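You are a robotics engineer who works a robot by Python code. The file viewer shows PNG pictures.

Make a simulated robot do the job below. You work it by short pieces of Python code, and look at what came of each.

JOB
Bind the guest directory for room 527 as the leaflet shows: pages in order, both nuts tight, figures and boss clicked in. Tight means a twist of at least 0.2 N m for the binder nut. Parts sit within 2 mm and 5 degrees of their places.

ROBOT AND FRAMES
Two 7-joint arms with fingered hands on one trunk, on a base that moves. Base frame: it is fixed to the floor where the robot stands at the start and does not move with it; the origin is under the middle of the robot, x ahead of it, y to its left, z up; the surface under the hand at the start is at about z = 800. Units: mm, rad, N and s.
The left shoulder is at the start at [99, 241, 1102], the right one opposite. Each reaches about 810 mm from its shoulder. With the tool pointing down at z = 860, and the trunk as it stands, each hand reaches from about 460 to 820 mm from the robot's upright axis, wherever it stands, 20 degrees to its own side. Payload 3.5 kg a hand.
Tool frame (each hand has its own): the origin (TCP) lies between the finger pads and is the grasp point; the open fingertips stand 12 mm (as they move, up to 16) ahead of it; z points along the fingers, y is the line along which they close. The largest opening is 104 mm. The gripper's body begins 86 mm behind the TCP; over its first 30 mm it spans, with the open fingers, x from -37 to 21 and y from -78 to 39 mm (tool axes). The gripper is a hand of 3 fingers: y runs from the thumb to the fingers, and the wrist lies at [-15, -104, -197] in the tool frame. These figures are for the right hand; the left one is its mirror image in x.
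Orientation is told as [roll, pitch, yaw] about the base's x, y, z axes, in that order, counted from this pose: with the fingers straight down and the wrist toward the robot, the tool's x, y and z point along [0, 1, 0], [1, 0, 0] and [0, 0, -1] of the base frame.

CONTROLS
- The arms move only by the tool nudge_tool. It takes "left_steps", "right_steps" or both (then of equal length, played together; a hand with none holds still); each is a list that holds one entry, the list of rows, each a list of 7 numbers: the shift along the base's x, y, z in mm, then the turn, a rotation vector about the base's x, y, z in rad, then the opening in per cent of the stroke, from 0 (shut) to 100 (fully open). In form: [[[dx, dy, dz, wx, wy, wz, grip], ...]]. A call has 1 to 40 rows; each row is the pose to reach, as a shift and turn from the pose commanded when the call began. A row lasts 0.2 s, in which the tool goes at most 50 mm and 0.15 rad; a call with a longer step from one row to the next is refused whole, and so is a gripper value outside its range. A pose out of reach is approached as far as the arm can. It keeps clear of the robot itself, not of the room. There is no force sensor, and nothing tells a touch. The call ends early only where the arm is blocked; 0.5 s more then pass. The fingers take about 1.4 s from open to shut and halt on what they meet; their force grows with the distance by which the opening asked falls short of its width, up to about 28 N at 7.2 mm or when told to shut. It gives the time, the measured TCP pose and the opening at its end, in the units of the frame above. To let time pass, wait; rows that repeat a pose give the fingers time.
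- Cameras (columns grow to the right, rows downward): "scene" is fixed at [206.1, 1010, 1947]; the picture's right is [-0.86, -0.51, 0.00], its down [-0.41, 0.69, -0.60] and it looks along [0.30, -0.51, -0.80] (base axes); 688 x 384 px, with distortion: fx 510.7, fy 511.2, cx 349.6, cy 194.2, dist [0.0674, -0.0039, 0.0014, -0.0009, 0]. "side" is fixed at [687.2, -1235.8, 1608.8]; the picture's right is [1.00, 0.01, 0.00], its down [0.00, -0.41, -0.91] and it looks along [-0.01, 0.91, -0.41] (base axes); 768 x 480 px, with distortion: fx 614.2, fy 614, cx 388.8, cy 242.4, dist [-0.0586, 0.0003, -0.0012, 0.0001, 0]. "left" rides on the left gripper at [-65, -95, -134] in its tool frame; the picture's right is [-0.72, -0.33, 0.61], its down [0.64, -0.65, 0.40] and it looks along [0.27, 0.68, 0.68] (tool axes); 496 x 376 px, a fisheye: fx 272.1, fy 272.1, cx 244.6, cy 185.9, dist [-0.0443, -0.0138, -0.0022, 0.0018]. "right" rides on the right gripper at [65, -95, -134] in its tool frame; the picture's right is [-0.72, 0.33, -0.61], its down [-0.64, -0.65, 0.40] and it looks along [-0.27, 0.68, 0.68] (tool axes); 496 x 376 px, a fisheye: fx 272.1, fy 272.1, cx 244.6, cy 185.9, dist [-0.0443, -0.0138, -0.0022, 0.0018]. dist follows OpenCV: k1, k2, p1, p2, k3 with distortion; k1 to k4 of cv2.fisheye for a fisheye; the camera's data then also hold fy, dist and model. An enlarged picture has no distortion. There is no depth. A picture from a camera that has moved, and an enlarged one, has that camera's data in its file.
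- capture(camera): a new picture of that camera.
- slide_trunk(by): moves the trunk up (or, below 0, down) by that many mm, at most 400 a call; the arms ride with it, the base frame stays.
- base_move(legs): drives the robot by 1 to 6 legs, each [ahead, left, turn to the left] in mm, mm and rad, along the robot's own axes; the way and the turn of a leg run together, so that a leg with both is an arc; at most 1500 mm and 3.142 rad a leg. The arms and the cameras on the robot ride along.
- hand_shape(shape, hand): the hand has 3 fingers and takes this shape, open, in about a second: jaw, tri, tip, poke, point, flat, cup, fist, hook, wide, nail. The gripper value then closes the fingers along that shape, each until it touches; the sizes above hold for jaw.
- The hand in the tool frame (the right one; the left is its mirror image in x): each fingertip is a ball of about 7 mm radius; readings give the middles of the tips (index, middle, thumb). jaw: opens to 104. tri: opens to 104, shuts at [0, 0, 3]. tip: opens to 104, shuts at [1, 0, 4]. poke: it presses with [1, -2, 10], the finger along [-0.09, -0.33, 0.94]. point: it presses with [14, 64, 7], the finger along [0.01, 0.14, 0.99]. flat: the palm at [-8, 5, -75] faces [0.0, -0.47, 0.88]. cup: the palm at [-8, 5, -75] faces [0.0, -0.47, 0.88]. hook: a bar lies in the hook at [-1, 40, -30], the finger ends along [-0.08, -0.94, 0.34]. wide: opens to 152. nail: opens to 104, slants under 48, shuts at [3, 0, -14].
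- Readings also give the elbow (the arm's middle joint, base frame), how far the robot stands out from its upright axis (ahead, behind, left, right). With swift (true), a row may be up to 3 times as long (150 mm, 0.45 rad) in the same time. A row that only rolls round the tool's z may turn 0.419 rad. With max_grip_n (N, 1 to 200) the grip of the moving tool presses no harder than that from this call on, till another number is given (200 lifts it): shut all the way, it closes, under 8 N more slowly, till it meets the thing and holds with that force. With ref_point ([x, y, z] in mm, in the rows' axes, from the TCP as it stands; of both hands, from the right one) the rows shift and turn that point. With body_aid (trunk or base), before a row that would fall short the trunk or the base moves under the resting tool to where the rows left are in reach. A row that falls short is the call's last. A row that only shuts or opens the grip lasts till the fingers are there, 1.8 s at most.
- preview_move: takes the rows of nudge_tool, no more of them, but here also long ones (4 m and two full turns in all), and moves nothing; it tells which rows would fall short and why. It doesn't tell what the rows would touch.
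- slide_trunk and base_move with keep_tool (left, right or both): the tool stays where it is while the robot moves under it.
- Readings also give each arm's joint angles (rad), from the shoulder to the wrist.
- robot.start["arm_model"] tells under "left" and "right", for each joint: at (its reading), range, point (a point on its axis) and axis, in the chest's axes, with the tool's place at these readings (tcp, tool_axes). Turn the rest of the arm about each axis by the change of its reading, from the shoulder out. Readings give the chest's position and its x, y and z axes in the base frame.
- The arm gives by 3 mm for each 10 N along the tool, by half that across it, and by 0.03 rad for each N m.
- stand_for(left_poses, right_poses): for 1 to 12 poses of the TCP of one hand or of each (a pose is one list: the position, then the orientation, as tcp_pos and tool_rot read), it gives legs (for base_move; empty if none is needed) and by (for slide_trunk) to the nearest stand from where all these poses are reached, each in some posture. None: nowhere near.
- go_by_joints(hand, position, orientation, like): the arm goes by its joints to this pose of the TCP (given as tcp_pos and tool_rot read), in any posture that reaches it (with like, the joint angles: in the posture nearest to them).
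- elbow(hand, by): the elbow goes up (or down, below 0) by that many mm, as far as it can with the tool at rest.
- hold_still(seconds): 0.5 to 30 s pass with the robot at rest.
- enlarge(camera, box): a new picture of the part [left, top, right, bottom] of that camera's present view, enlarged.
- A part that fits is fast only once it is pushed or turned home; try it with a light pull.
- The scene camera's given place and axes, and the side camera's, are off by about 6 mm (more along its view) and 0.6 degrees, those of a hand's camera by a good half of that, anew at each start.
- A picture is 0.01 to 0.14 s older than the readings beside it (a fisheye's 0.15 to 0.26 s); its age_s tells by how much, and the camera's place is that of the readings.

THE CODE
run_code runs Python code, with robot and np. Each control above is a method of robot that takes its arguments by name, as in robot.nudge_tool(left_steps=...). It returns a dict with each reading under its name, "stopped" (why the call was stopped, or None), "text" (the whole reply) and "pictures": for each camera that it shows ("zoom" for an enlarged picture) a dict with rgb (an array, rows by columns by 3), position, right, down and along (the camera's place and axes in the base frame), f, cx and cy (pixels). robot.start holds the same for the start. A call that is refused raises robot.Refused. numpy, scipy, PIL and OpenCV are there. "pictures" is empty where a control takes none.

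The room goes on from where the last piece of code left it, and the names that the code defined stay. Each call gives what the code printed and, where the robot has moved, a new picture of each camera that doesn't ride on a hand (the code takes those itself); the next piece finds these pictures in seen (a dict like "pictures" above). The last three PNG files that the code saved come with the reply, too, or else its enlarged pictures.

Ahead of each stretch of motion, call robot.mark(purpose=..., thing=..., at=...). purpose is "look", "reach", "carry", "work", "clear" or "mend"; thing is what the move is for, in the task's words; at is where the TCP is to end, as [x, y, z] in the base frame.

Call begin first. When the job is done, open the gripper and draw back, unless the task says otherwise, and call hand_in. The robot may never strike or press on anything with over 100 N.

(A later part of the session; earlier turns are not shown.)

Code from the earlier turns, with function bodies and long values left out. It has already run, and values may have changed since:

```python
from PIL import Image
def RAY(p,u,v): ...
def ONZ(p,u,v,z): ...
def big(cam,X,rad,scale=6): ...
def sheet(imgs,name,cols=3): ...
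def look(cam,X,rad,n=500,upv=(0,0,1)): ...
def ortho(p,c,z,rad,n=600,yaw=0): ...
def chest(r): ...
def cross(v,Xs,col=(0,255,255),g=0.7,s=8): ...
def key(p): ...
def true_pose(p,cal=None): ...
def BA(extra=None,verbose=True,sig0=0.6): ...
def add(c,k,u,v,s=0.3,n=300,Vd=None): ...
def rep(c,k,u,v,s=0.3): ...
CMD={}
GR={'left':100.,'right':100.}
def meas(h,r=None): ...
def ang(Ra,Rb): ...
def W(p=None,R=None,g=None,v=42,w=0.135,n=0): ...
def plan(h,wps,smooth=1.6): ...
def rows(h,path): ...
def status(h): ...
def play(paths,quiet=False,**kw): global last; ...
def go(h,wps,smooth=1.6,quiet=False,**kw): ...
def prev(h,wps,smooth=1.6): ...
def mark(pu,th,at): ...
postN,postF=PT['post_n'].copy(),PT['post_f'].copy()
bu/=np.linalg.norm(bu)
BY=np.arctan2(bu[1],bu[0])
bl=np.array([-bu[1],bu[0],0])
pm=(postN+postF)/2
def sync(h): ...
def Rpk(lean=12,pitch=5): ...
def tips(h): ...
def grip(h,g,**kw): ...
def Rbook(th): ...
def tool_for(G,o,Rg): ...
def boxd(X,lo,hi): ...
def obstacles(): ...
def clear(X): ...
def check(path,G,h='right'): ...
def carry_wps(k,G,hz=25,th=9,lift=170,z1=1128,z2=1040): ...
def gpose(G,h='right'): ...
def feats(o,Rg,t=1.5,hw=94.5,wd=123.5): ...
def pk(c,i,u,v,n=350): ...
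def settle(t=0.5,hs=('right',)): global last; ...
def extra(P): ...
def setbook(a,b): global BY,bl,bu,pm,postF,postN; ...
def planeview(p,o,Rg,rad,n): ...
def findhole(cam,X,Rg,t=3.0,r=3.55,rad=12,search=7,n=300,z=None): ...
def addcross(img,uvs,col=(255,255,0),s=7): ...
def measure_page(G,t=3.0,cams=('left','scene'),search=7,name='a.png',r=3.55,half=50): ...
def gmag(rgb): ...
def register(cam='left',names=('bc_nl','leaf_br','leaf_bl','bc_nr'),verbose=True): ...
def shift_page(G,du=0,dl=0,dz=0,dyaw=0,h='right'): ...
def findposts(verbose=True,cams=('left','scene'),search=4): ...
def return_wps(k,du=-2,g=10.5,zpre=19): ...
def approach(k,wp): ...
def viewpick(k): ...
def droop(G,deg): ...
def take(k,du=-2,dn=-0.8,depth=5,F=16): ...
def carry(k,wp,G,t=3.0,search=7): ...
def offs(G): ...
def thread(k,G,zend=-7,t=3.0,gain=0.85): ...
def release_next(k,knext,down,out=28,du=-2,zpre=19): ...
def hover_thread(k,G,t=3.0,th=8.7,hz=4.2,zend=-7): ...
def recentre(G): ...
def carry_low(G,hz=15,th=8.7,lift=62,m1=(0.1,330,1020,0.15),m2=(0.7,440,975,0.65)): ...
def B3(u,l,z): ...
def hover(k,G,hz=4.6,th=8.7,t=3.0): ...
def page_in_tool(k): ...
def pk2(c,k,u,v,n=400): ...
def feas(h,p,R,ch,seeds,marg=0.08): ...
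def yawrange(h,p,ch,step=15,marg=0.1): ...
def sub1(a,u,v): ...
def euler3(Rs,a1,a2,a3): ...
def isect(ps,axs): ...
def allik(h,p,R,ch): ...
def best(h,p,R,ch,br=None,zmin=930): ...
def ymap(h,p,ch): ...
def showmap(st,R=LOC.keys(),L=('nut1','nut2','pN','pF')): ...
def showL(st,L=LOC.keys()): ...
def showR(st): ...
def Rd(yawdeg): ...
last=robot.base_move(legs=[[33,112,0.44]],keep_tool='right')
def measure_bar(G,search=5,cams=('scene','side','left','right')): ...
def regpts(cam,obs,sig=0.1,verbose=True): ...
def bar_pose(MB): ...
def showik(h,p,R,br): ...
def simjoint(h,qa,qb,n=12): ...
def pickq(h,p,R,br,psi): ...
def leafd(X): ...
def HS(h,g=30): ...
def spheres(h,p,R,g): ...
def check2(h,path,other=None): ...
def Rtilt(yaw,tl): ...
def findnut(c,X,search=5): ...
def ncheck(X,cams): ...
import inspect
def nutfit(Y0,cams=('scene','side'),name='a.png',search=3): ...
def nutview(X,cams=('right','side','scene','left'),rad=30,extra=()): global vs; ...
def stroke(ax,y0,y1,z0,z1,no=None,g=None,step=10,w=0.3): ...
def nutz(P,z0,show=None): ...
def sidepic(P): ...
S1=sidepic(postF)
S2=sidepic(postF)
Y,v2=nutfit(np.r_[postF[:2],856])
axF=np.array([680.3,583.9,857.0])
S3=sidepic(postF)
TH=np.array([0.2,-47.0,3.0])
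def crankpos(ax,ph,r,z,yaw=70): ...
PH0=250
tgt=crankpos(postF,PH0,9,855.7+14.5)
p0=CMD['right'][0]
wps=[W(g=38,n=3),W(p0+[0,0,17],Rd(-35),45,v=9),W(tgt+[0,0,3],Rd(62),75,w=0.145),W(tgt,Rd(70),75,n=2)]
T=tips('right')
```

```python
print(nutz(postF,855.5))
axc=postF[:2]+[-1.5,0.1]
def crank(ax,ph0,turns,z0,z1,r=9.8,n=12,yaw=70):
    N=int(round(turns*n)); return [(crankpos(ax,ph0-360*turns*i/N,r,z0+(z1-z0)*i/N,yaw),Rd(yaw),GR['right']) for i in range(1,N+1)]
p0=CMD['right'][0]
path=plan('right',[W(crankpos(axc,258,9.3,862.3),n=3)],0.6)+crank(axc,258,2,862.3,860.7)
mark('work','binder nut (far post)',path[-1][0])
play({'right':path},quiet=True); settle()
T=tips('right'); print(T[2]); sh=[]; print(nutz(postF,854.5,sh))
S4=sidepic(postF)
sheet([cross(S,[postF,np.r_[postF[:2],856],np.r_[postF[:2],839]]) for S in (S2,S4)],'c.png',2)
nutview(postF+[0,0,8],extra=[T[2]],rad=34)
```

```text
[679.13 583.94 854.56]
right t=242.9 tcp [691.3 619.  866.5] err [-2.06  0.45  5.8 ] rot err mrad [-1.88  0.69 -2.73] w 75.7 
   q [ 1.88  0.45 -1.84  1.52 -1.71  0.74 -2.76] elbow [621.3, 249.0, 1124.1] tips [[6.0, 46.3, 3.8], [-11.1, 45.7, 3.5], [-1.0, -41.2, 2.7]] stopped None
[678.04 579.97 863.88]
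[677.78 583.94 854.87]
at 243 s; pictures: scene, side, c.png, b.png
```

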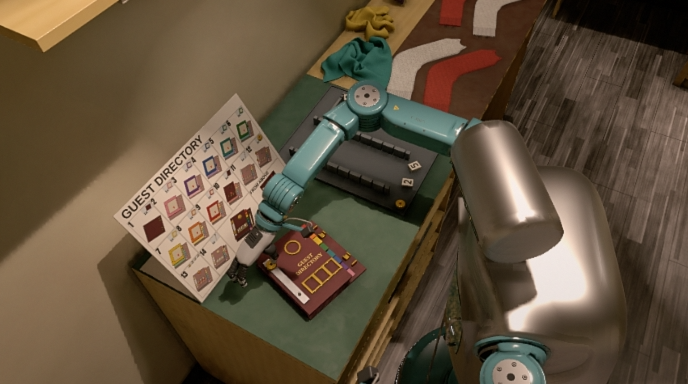

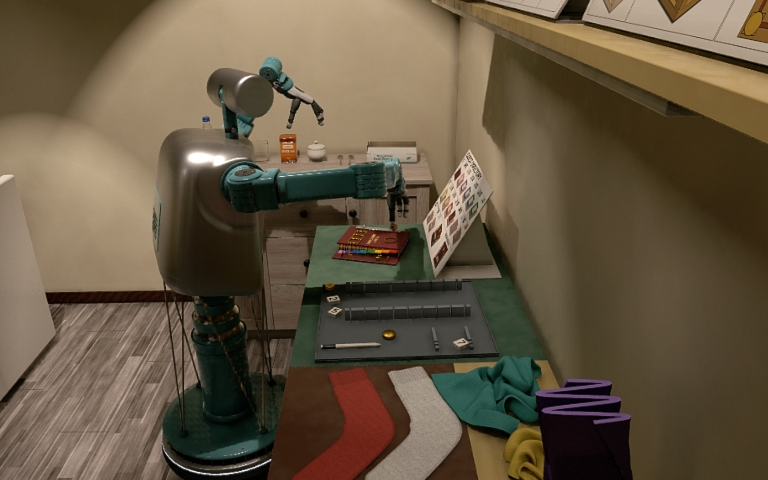

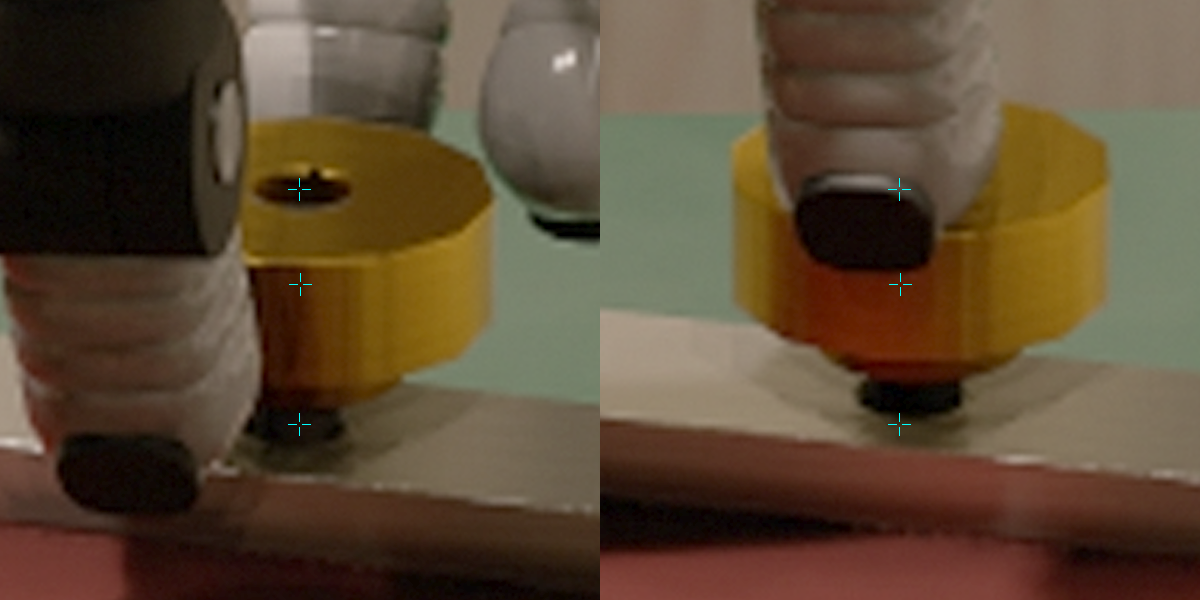

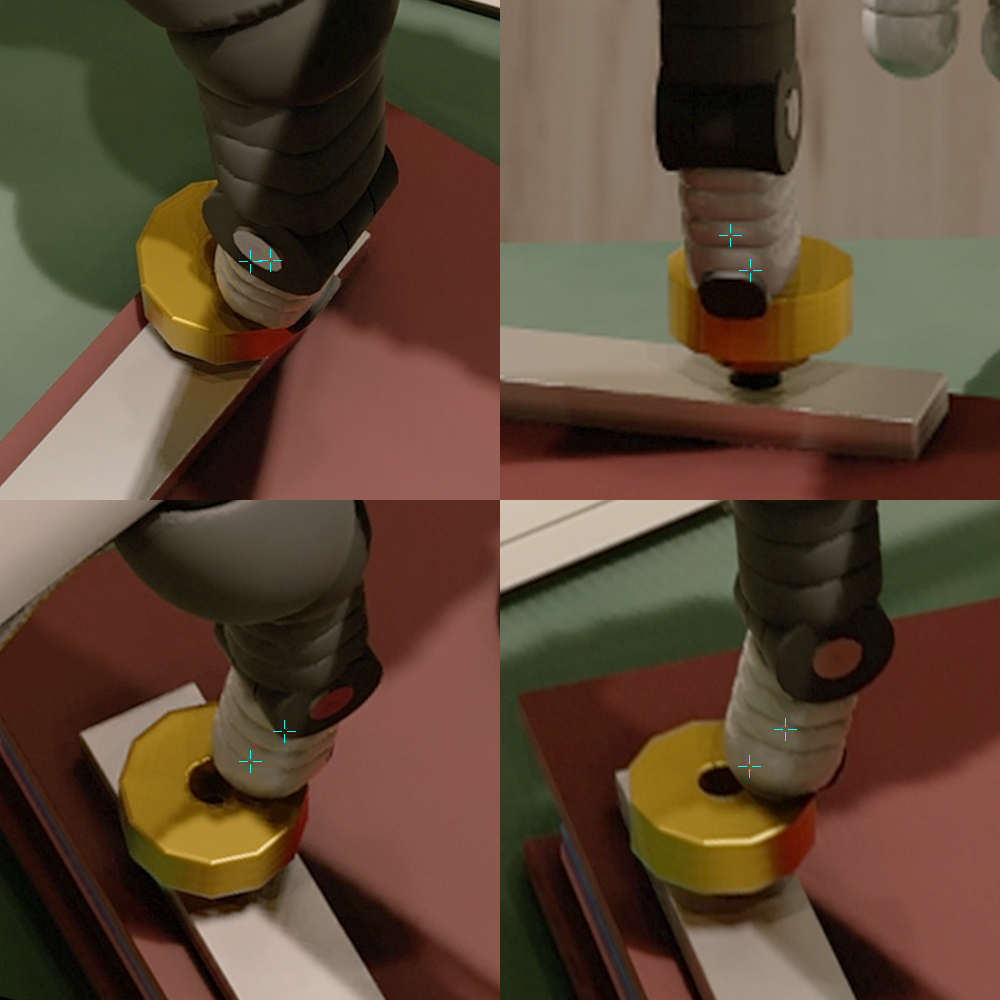

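```python
p0=CMD['right'][0]
tgt=np.array([682,589,872.0])
wps=[W([p0[0],p0[1]+1.5,872],n=3),W(tgt,Rd(80),38,v=16)]
check2('right',plan('right',wps,1.0))
mark('mend','binder nut (far post)',tgt)
go('right',wps,1.0,quiet=True); settle()
nutview(np.array([682,589,849]),rad=34)
Y,v2=nutfit(np.array([682,589,855.7]),search=4)
v=findhole('scene',postN,Rbook(0),0.0,r=2.05,search=6,rad=12); print(v['score'],ONZ(*v['ob'],postN[2])-postN)
```

```text
leaflet    73   74   76   79   88   97  100
zmin      851  855  858  861  861  861  861
other     999  999  999  999  999  999  999
ikerr       0    0    0    0    0    0   16
marg       24   24   24   22   12    1    0
q end [ 1.83  0.57 -1.74  1.6  -1.6   0.78 -3.  ] elbow [ 620.  213. 1110.]
right t=245.4 tcp [682.8 593.1 872.5] err [0.8 4.1 0.5] rot err mrad [ -1.73  -3.74 -29.26] w 38.7 
   q [ 1.9   0.55 -1.83  1.6  -1.57  0.72 -3.  ] elbow [615.3, 220.4, 1125.0] tips [[6.4, 27.1, 4.4], [-10.4, 26.9, 3.7], [0.0, -27.4, 3.4]] stopped None
hole [682.8  589.44 855.65] [0.67 0.67] [0.71, 0.35]
0.7820497598980097 [0.47 2.66 0.  ]
at 245 s; pictures: scene, side, b.png, a.png
```

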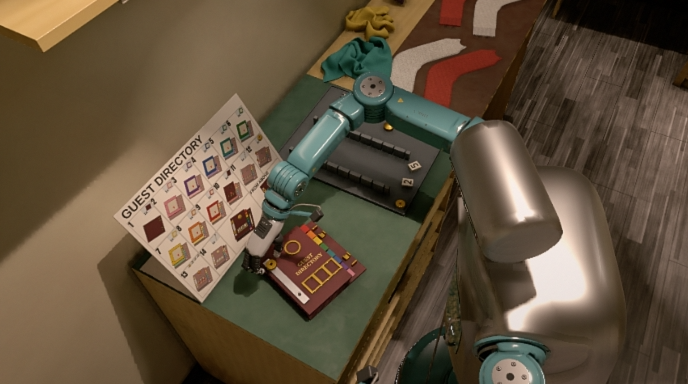

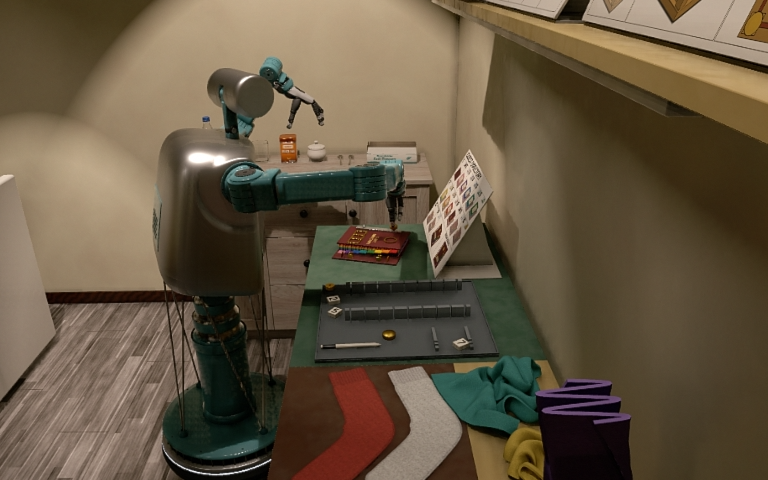

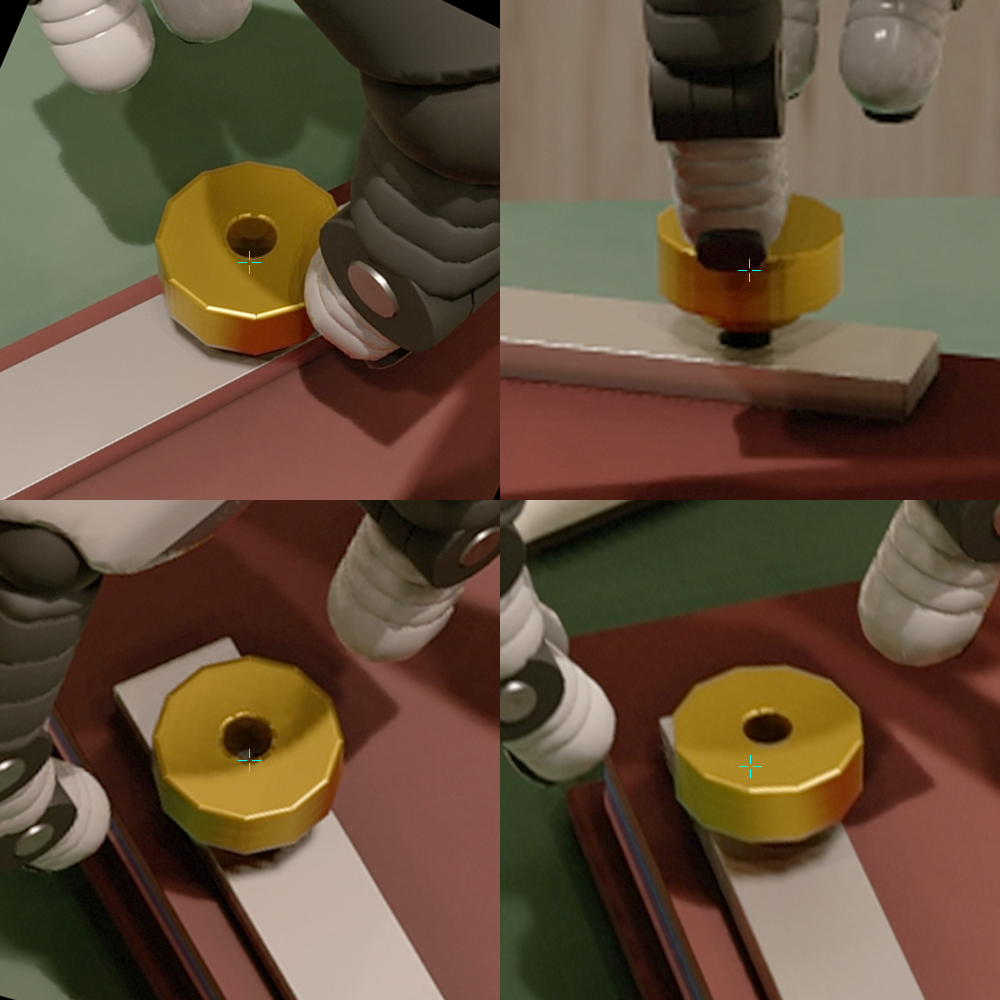

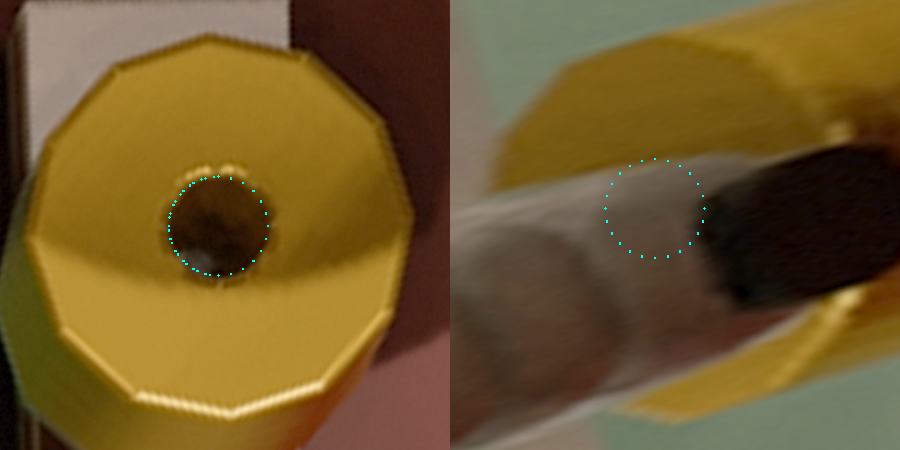

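```python
Yn=ONZ(*v2[0]['ob'],855.2); print(Yn)
NO=np.array([0.,0,0])
tgt=np.r_[Yn[:2]+[-0.6,0.2],856.0]
mark('work','binder nut (far post)',tgt)
go('right',[W(np.r_[tgt[:2],869],Rd(73),n=1.5),W(tgt,n=2.5)],1.0,quiet=True); settle()
nutview(np.array([682,589,849]),rad=34)
Y,v2=nutfit(np.r_[Yn[:2],855.2],search=2)
def rollrows(p,y0,y1,w,g):
    n=int(np.ceil(abs(np.radians(y1-y0))/w))+1; s=np.r_[0.55,np.ones(n-2),0.55]; f=np.cumsum(s)/s.sum()
    return [(np.array(p,float),Rd(y0+(y1-y0)*a),g) for a in f]
pth=rollrows(tgt,73,-77,0.2,0)
print(len(pth),robot.preview_move(right_steps=[rows('right',pth)])['text']); check2('right',pth)
```

```text
[682.27 589.26 855.2 ]
right t=247.2 tcp [683.1 593.6 856.7] err [1.43 4.14 0.7 ] rot err mrad [ -1.26  -0.65 -26.09] w 38.4 
   q [ 1.9   0.53 -1.88  1.64 -1.75  0.7  -2.74] elbow [620.0, 223.0, 1120.8] tips [[6.4, 27.1, 4.4], [-10.4, 26.9, 3.7], [0.0, -27.4, 3.4]] stopped None
hole [682.   589.49 855.86] [0.02 0.02] [0.7, 0.43]
15 every row is in reach
right fingertips at the last pose, as now bent (base frame): [[694.0, 568.0, 853.0], [677.0, 564.0, 853.0], [677.0, 620.0, 854.0]]
leaflet    93   91   89   89   89   90   92   93   92   92   93   95   97  100  101
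zmin      845  845  845  845  845  845  845  845  845  845  845  845  845  845  845
other     999  999  999  999  999  999  999  999  999  999  999  999  999  999  999
ikerr       0    0    0    0    0    0    0    0    0    0    0    0    0    0    0
marg       42   68   70   68   66   64   53   44   36   29   24   19   14    9    7
q end [ 1.81 -0.23 -1.91  0.65 -1.6   1.94 -0.55] elbow [ 538.  432. 1098.]
at 247 s; pictures: scene, side, b.png, a.png
```

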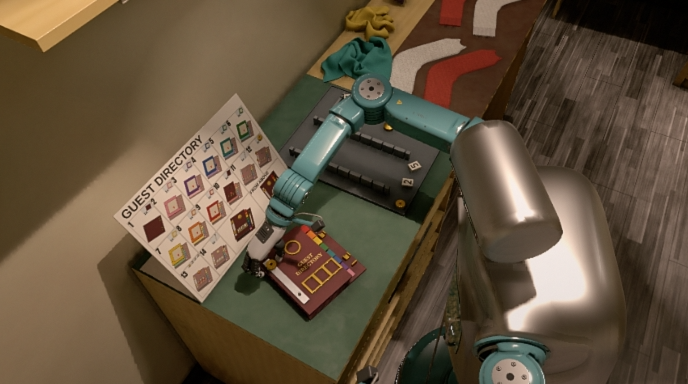

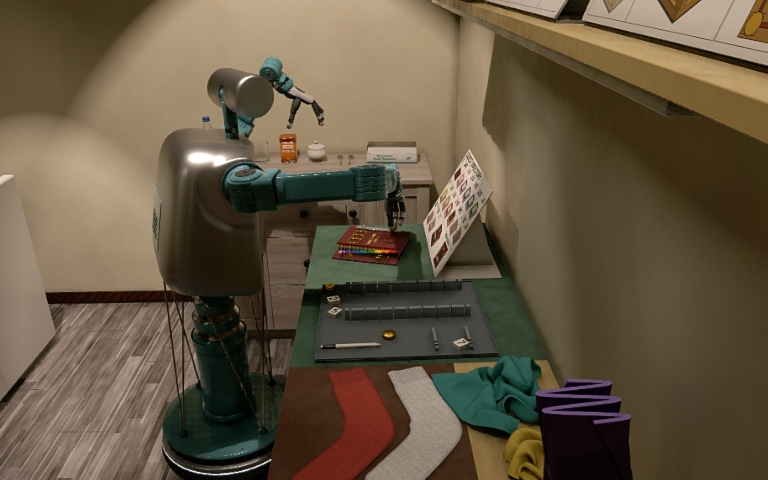

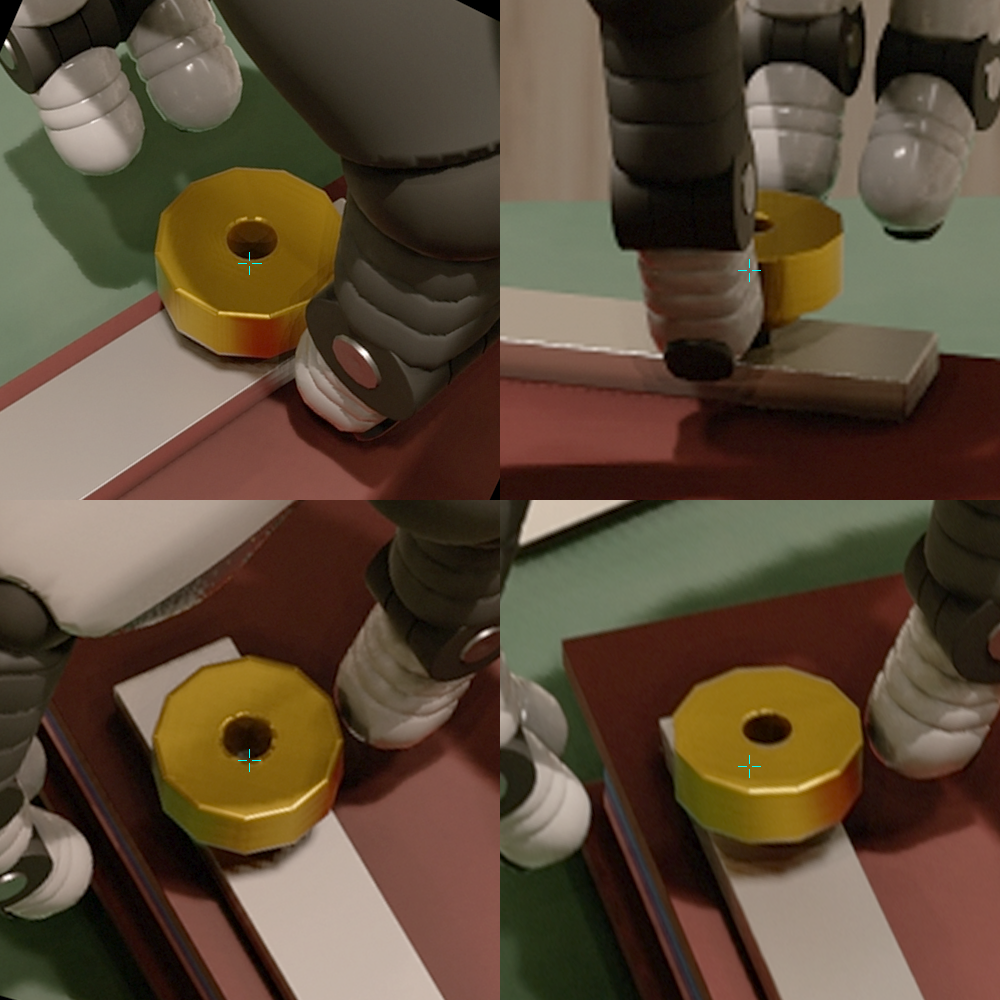

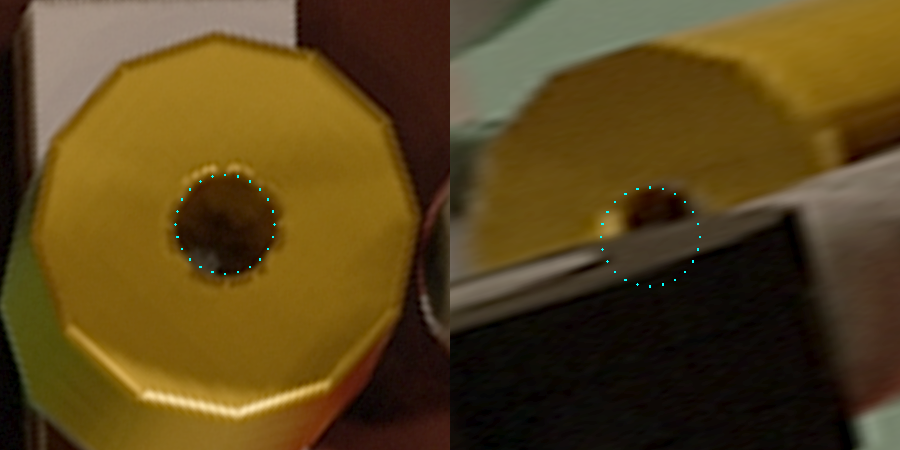

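```python
CMD['right']=(CMD['right'][0]+[0.5,4.5,0],Rd(73-1.6))
postF=np.array([682.0,589.5,849.1]); postN=postN+[0.47,2.66,0]
YA,YB=72,-70
def cycle(p,dz,ya=None,yb=None,back_=True,wt=0.2,wb=0.26,op=36,close=True):
    ya=YA if ya is None else ya; yb=YB if yb is None else yb
    p=np.array(p,float); q=p+[0,0,-dz]
    path=([(q,Rd(ya),0)] if close else [])+rollrows(q,ya,yb,wt,0)
    if back_: path+=[(q,Rd(yb),op)]+rollrows(q,yb,ya,wb,op)
    return path
ax=np.array([681.8,589.6,856.2])
mark('work','binder nut (far post)',ax)
path=plan('right',[W(ax,Rd(YA),n=1)],0.5)+cycle(ax,0.4,back_=False)
try:
    play({'right':path},max_grip_n=9,quiet=True); settle()
except robot.Refused as e: print('refused',e)
sh=[]; print(nutz(postF,855.3,sh)); nutview(postF,rad=34)
v=findhole('scene',postN,Rbook(0),0.0,r=2.05,search=3,rad=12); print(v['score'],ONZ(*v['ob'],postN[2])-postN)
```

```text
right t=252.4 tcp [681.2 587.6 856.8] err [-0.6 -2.   1. ] rot err mrad [-4.7  -1.71  1.73] w 12.9 
   q [ 1.77 -0.15 -1.76  0.81 -1.8   1.98 -0.58] elbow [553.3, 414.5, 1093.1] tips [[5.9, 14.6, 5.2], [-11.2, 10.9, 4.8], [0.7, -19.7, 3.5]] stopped None
[685.72 589.5  856.15]
0.8083614393561251 [0.4  1.34 0.  ]
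at 252 s; pictures: scene, side, b.png
```

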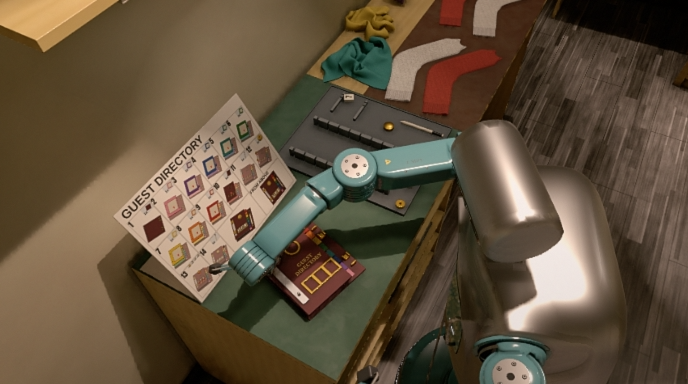

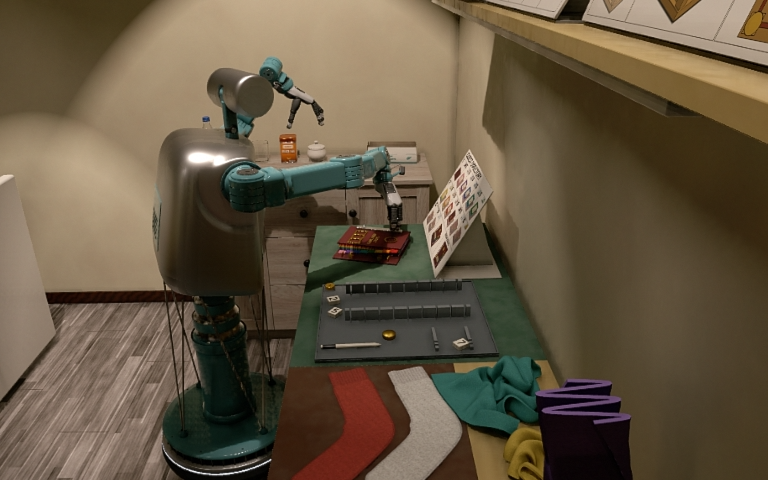

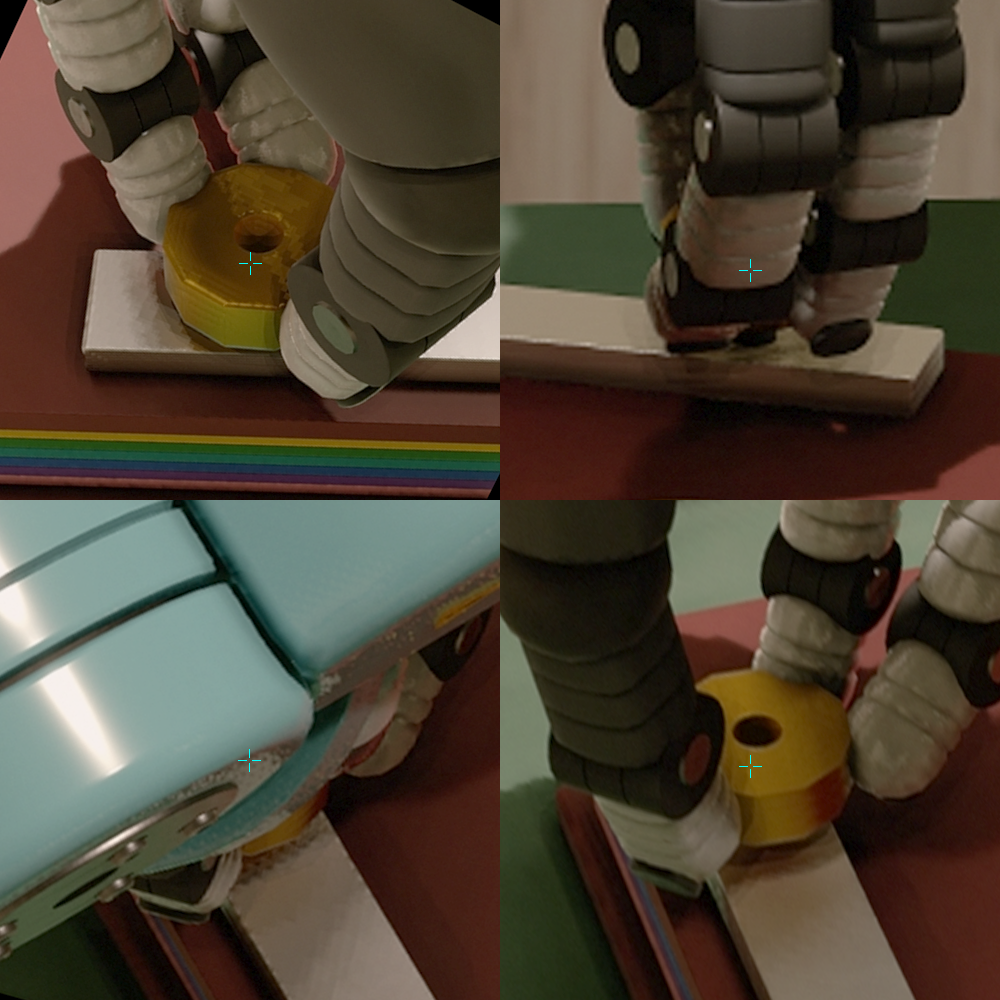

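```python
YA,YB=72,-67
def cyc(ax,dz,ya,yb,back_=True,wt=0.2,wb=0.26,op=36):
    q=np.array(ax,float)+[0,0,-dz]
    path=[(np.array(ax,float),Rd(ya),0),(q,Rd(ya),0)]+rollrows(q,ya,yb,wt,0)
    if back_: path+=[(q,Rd(yb),op)]+rollrows(q,yb,ya,wb,op)
    return path
def okpose(h='right',tol=3.5):
    p,R=meas(h); e=np.linalg.norm(p-CMD[h][0]); a=ang(R,CMD[h][1])
    if e>tol or a>0.02: print('OFF',p-CMD[h][0],a,last['text'][:300]); return False
    return True
def nutxy(P,z):
    v=findhole('scene',np.r_[P[:2],z],Rbook(0),0.0,r=3.3,search=4,rad=15,n=450); return ONZ(*v['ob'],z),v['score']
q=CMD['right'][0]
mark('work','binder nut (far post)',q)
play({'right':[(q,Rd(-70),36)]+rollrows(q,-70,YA,0.26,36)},quiet=True)
zn=855.4; SP=[]
for k in range(6):
    X,sc=nutxy(postF,zn); SP.append(sidepic(postF)); print(k,'t %.1f'%last['time'],X,round(float(sc),2),'err',meas('right')[0]-CMD['right'][0])
    if sc<0.55 or not okpose() or np.linalg.norm(X[:2]-postF[:2])>3: break
    postF=np.r_[X[:2],849.1]
    ax=np.r_[X[:2]+[-0.3,0.3],max(zn+0.7,853.4)]
    mark('work','binder nut (far post)',ax)
    play({'right':cyc(ax,0.4,YA,YB)},quiet=True); zn-=0.38
settle()
X,sc=nutxy(postF,zn); print(X,sc); postF=np.r_[X[:2],849.1]; SP.append(sidepic(postF))
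v=findhole('scene',postN,Rbook(0),0.0,r=2.05,search=6,rad=12); print(v['score'],ONZ(*v['ob'],postN[2])-postN)
sheet([cross(S,[np.r_[postF[:2],856],np.r_[postF[:2],839]]) for S in (SP[0],SP[-1])],'c.png',2)
nutview(postF,rad=34)
```

```text
0 t 256.1 [682.82 591.12 855.4 ] 0.71 err [ 0.3 -1.3  2.3]
1 t 263.1 [682.79 591.11 855.02] 0.71 err [-0.12 -0.02  1.5 ]
2 t 270.8 [682.93 591.67 854.64] 0.7 err [-0.09 -1.11  1.58]
3 t 278.6 [683.3  592.31 854.26] 0.71 err [ 1.77 -0.37  0.56]
4 t 286.2 [684.76 594.65 853.88] 0.7 err [ 1.   -0.61  0.54]
5 t 293.2 [684.93 594.63 853.5 ] 0.71 err [ 0.04 -0.75  1.12]
right t=301.5 tcp [686.  594.9 854.9] err [ 1.37 -0.03  1.1 ] rot err mrad [ 0.95 -0.31  0.36] w 37.4 
   q [ 1.9   0.53 -1.88  1.62 -1.72  0.69 -2.77] elbow [622.4, 225.6, 1122.0] tips [[6.7, 26.0, 4.1], [-11.5, 24.6, 3.9], [-0.4, -25.9, 3.5]] stopped None
[685.22 595.13 853.12] 0.7032498416251355
0.7865628160727448 [2.75 4.19 0.  ]
at 301 s; pictures: scene, side, c.png, b.png
```

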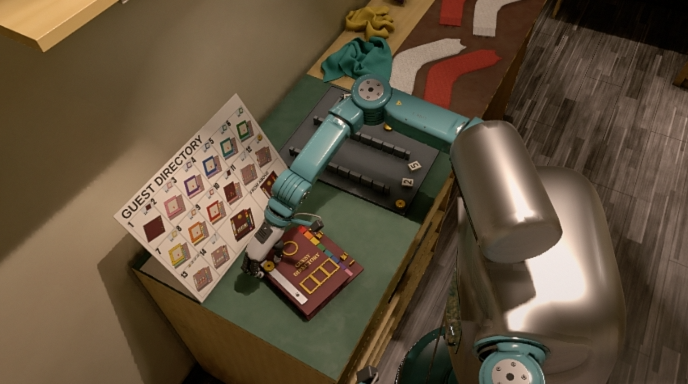

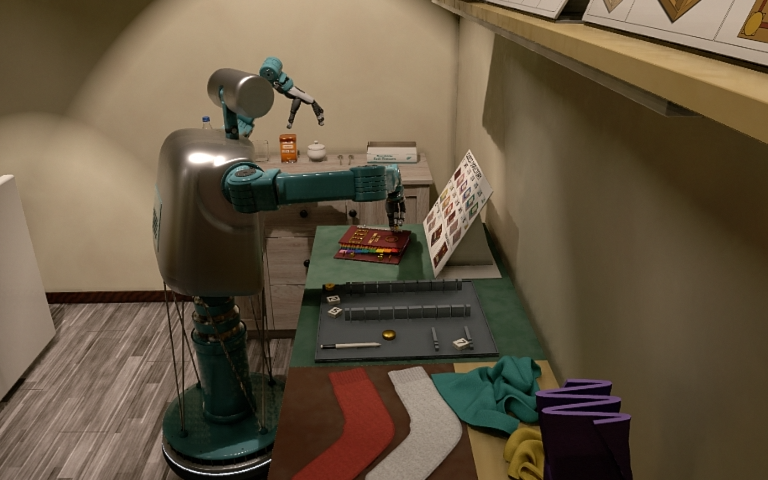

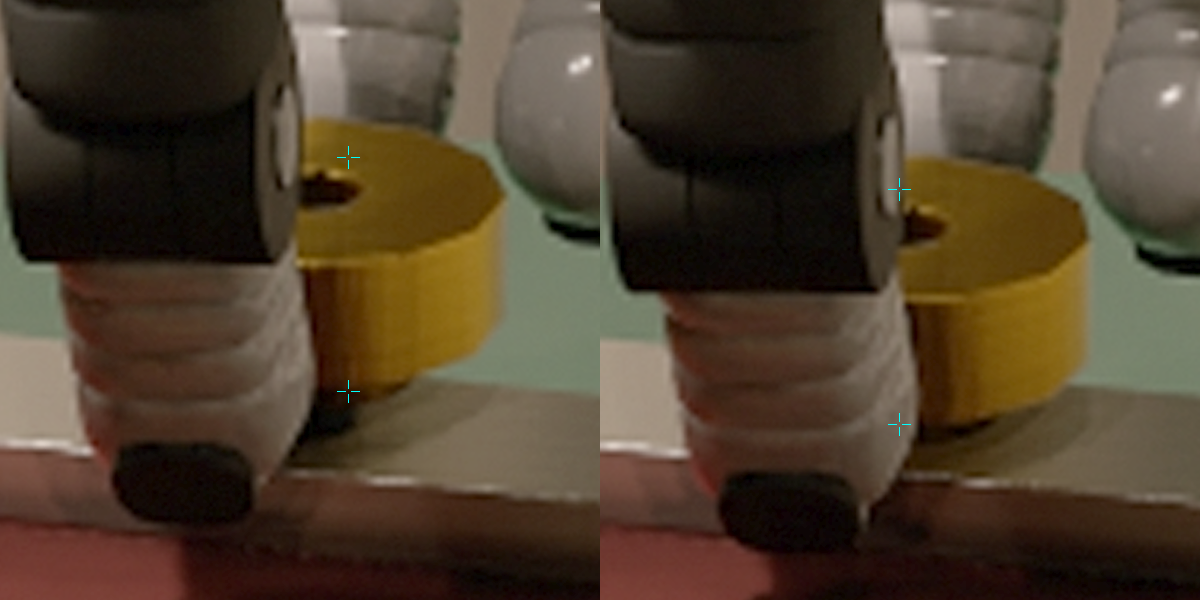

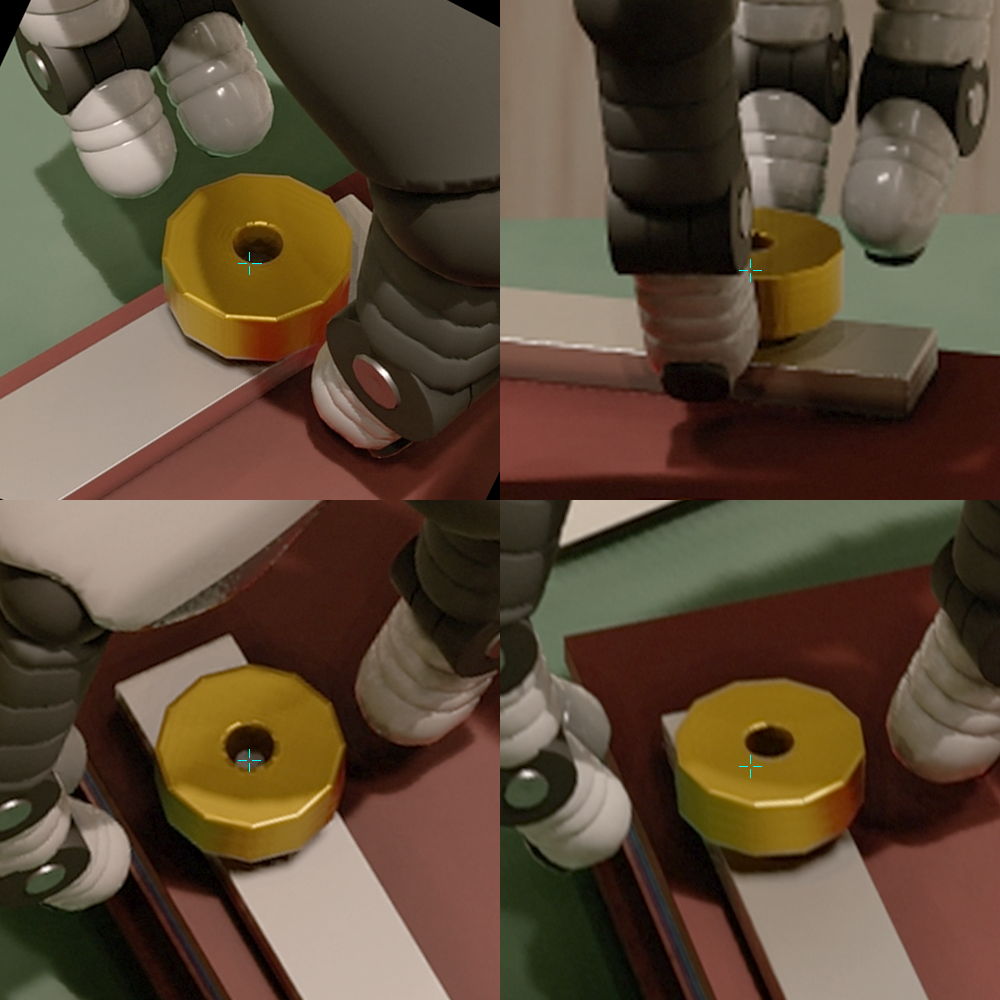

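```python
def setbook(N,F):
    global postN,postF,pm,bu,bl,BY
    postN=np.r_[N[:2],849.1]; postF=np.r_[F[:2],849.1]; pm=(postN+postF)/2; bu=(postF-postN)/np.linalg.norm(postF-postN); bl=np.cross([0,0,1],bu); BY=np.arctan2(bu[1],bu[0])
    print('book',postN,postF,'dist %.2f yaw %.2f'%(np.linalg.norm(postF-postN),np.degrees(BY)))
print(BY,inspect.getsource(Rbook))
setbook(ONZ(*v['ob'],849.1),postF)
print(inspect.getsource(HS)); 
o=ortho(big('scene',B3(0,-70,833),150,4),B3(0,-70,833),834,125,900,BY); 
Image.fromarray(cross(o,[B3(-87,-2,834),B3(88,-2,834),B3(0,0,834),B3(-87,-140,834)])).save('a.png')
ch=chest(last); q=np.r_[postF[:2],853]
RS=[spheres('right',q,Rd(y),36) for y in range(72,-68,-10)]
for u,l in ((-87,-2),(-87,-40)):
  for yaw in (-100,-80,-60,-40,-20,0):
    s=''
    for tl in (25,35,45,55,65):
        R=Rtilt(yaw,tl); P=B3(u,l,834+10); Y_,r2=spheres('left',P,R,0)
        d=[(np.linalg.norm(X[:,None]-Y_,axis=2)-r[:,None]-r2).min() for X,r in RS]
        b=best('left',P,R,ch,-1,zmin=880)
        s+=' | %3d %3d z%3d %s'%(min(d),min(d[:11]),(Y_[:,2]-r2).min(),'--' if b is None else '%2d'%(b[1]*100))
    print(u,l,'%4d'%yaw,s)
```

```text
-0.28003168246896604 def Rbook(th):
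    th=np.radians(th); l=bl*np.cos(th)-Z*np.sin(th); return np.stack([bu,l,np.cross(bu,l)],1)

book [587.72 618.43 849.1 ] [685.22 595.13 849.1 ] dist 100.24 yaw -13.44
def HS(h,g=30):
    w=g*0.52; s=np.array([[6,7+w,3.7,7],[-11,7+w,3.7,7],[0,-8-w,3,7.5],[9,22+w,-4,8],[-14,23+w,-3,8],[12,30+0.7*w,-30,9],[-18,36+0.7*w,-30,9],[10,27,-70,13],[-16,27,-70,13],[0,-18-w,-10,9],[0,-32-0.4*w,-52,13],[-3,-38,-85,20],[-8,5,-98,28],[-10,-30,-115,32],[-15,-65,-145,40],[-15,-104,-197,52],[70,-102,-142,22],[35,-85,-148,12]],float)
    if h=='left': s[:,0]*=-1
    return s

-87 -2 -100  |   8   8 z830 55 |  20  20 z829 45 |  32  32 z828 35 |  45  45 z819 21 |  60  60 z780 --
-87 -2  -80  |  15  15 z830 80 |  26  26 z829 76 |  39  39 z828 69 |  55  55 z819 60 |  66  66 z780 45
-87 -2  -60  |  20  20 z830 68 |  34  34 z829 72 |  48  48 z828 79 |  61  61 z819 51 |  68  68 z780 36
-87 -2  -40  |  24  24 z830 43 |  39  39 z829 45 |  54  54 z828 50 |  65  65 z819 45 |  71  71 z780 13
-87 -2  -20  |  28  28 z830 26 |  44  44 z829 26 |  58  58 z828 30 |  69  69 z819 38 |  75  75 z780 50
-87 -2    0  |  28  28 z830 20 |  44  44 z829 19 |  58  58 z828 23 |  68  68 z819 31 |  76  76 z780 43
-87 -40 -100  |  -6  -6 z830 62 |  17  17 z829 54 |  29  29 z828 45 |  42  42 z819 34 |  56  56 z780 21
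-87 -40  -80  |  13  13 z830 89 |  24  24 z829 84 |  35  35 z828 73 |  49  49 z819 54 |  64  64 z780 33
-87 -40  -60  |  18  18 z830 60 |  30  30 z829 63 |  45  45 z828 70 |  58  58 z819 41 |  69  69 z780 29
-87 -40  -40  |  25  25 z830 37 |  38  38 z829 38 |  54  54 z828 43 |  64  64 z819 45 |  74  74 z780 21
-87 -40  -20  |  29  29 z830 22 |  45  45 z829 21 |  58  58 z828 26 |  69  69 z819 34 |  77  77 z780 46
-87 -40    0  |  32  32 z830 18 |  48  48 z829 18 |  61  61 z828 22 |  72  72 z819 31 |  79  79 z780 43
at 301 s; pictures: a.png
```

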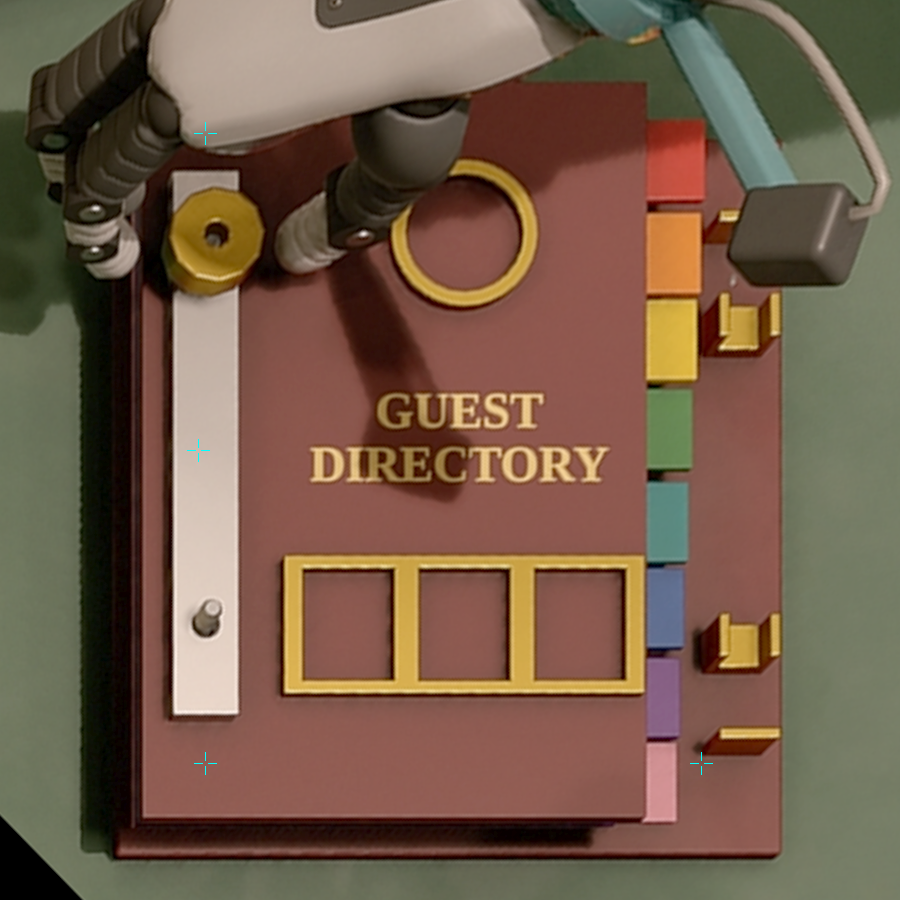

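```python
RL=Rtilt(-40,40); spot=B3(-86,-10,834)
PL=spot+[0,0,8.2]-RL@np.array([0,-8,3.0]); print(PL)
pl0,Rl0=CMD['left']
wl=[W(PL+[-35,50,75],RL,0,v=45,w=0.13),W(PL+[0,0,22],v=25),W(PL+[0,0,4],v=9)]
pth=plan('left',wl,2.0); check2('left',pth,[(CMD['right'][0],CMD['right'][1],36)]); prev('left',wl,2.0)
check2('right',rollrows(CMD['right'][0],72,-67,0.2,36),[(PL,RL,0)])
```

```text
[553.72 614.35 849.64]
leaflet   480  461  436  413  393  373  353  334  317  300  283  266  250  235  224  218  216  215
zmin     1096 1081 1060 1040 1020 1002  983  966  949  933  917  902  886  871  857  847  841  839
other     410  385  352  319  289  258  228  200  174  151  132  117  105   96   92   91   92   92
ikerr       0    0    0    0    0    0    0    0    0    0    0    0    0    0    0    0    0    0
marg       10   26   24   17   12    8    6    7   11   16   23   29   33   37   41   43   44   45
q end [ 0.75  0.75 -0.9   2.06  1.2  -0.42 -0.33] elbow [159. 889. 907.]
18 rows: every row is in reach
left fingertips at the last pose, as now bent (base frame): [[584.0, 581.0, 888.0], [596.0, 593.0, 887.0], [519.0, 644.0, 813.0]]
leaflet    82   77   74   71   70   71   72   73   73   75   78   81   86   89
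zmin      843  843  843  843  843  843  843  843  843  843  843  843  843  843
other      92   77   62   51   43   40   45   56   56   58   60   64   70   74
ikerr       0    0    0    0    0    0    0    0    0    0    0    0    0    0
marg       44   67   69   68   67   65   54   45   37   30   24   19   14   12
q end [ 1.82 -0.19 -1.91  0.77 -1.67  1.89 -0.63] elbow [ 547.  423. 1102.]
at 301 s; pictures: scene, side
```

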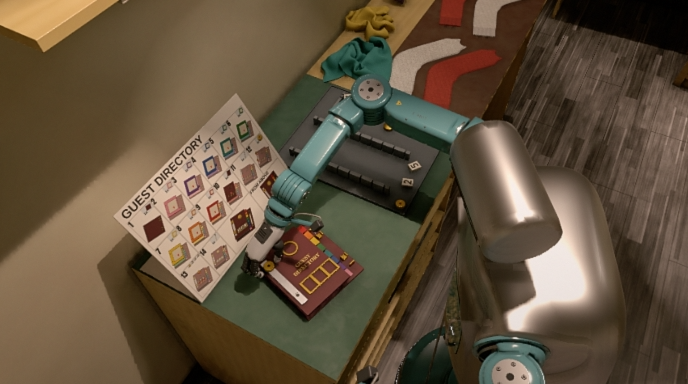

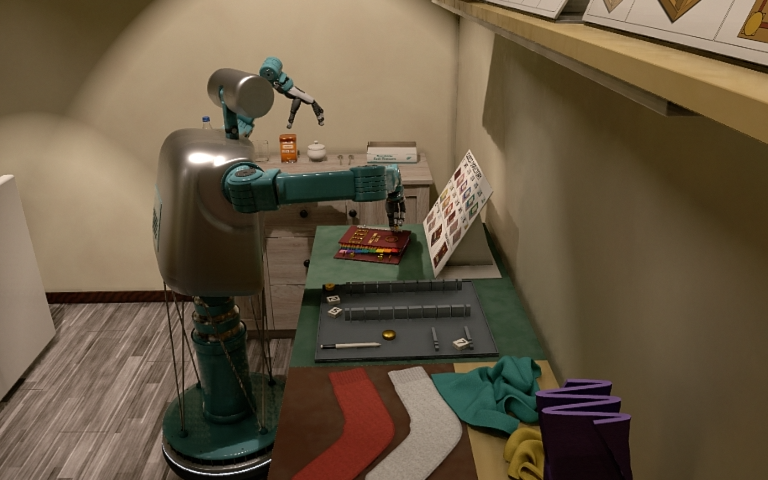

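```python
mark('reach','guest directory (steady it)',PL+[0,0,4])
go('left',wl,2.0,quiet=True); settle(hs=('left',)); okpose('left')
T=tips('left'); print(T)
X=spot+[0,0,10]
vs={c:look(c,X,40,500) for c in ('right','side','scene','left')}
sheet([cross(vs[c],[spot,T[2]]) for c in vs],'b.png',2)
```

```text
left t=305.9 tcp [553.1 614.7 853.6] err [-0.62  0.35 -0.04] rot err mrad [0.19 2.62 3.85] w 0.1 
   q [ 0.65  0.68 -0.76  2.07  1.21 -0.53 -0.4 ] elbow [152.9, 869.3, 883.7] tips [[-6.0, 3.9, 3.5], [8.7, 3.4, 3.1], [0.8, -1.0, 1.1]] stopped None
[[553.29 606.74 853.42]
 [562.2  618.44 853.39]
 [553.56 615.35 852.11]]
at 306 s; pictures: scene, side, b.png
```

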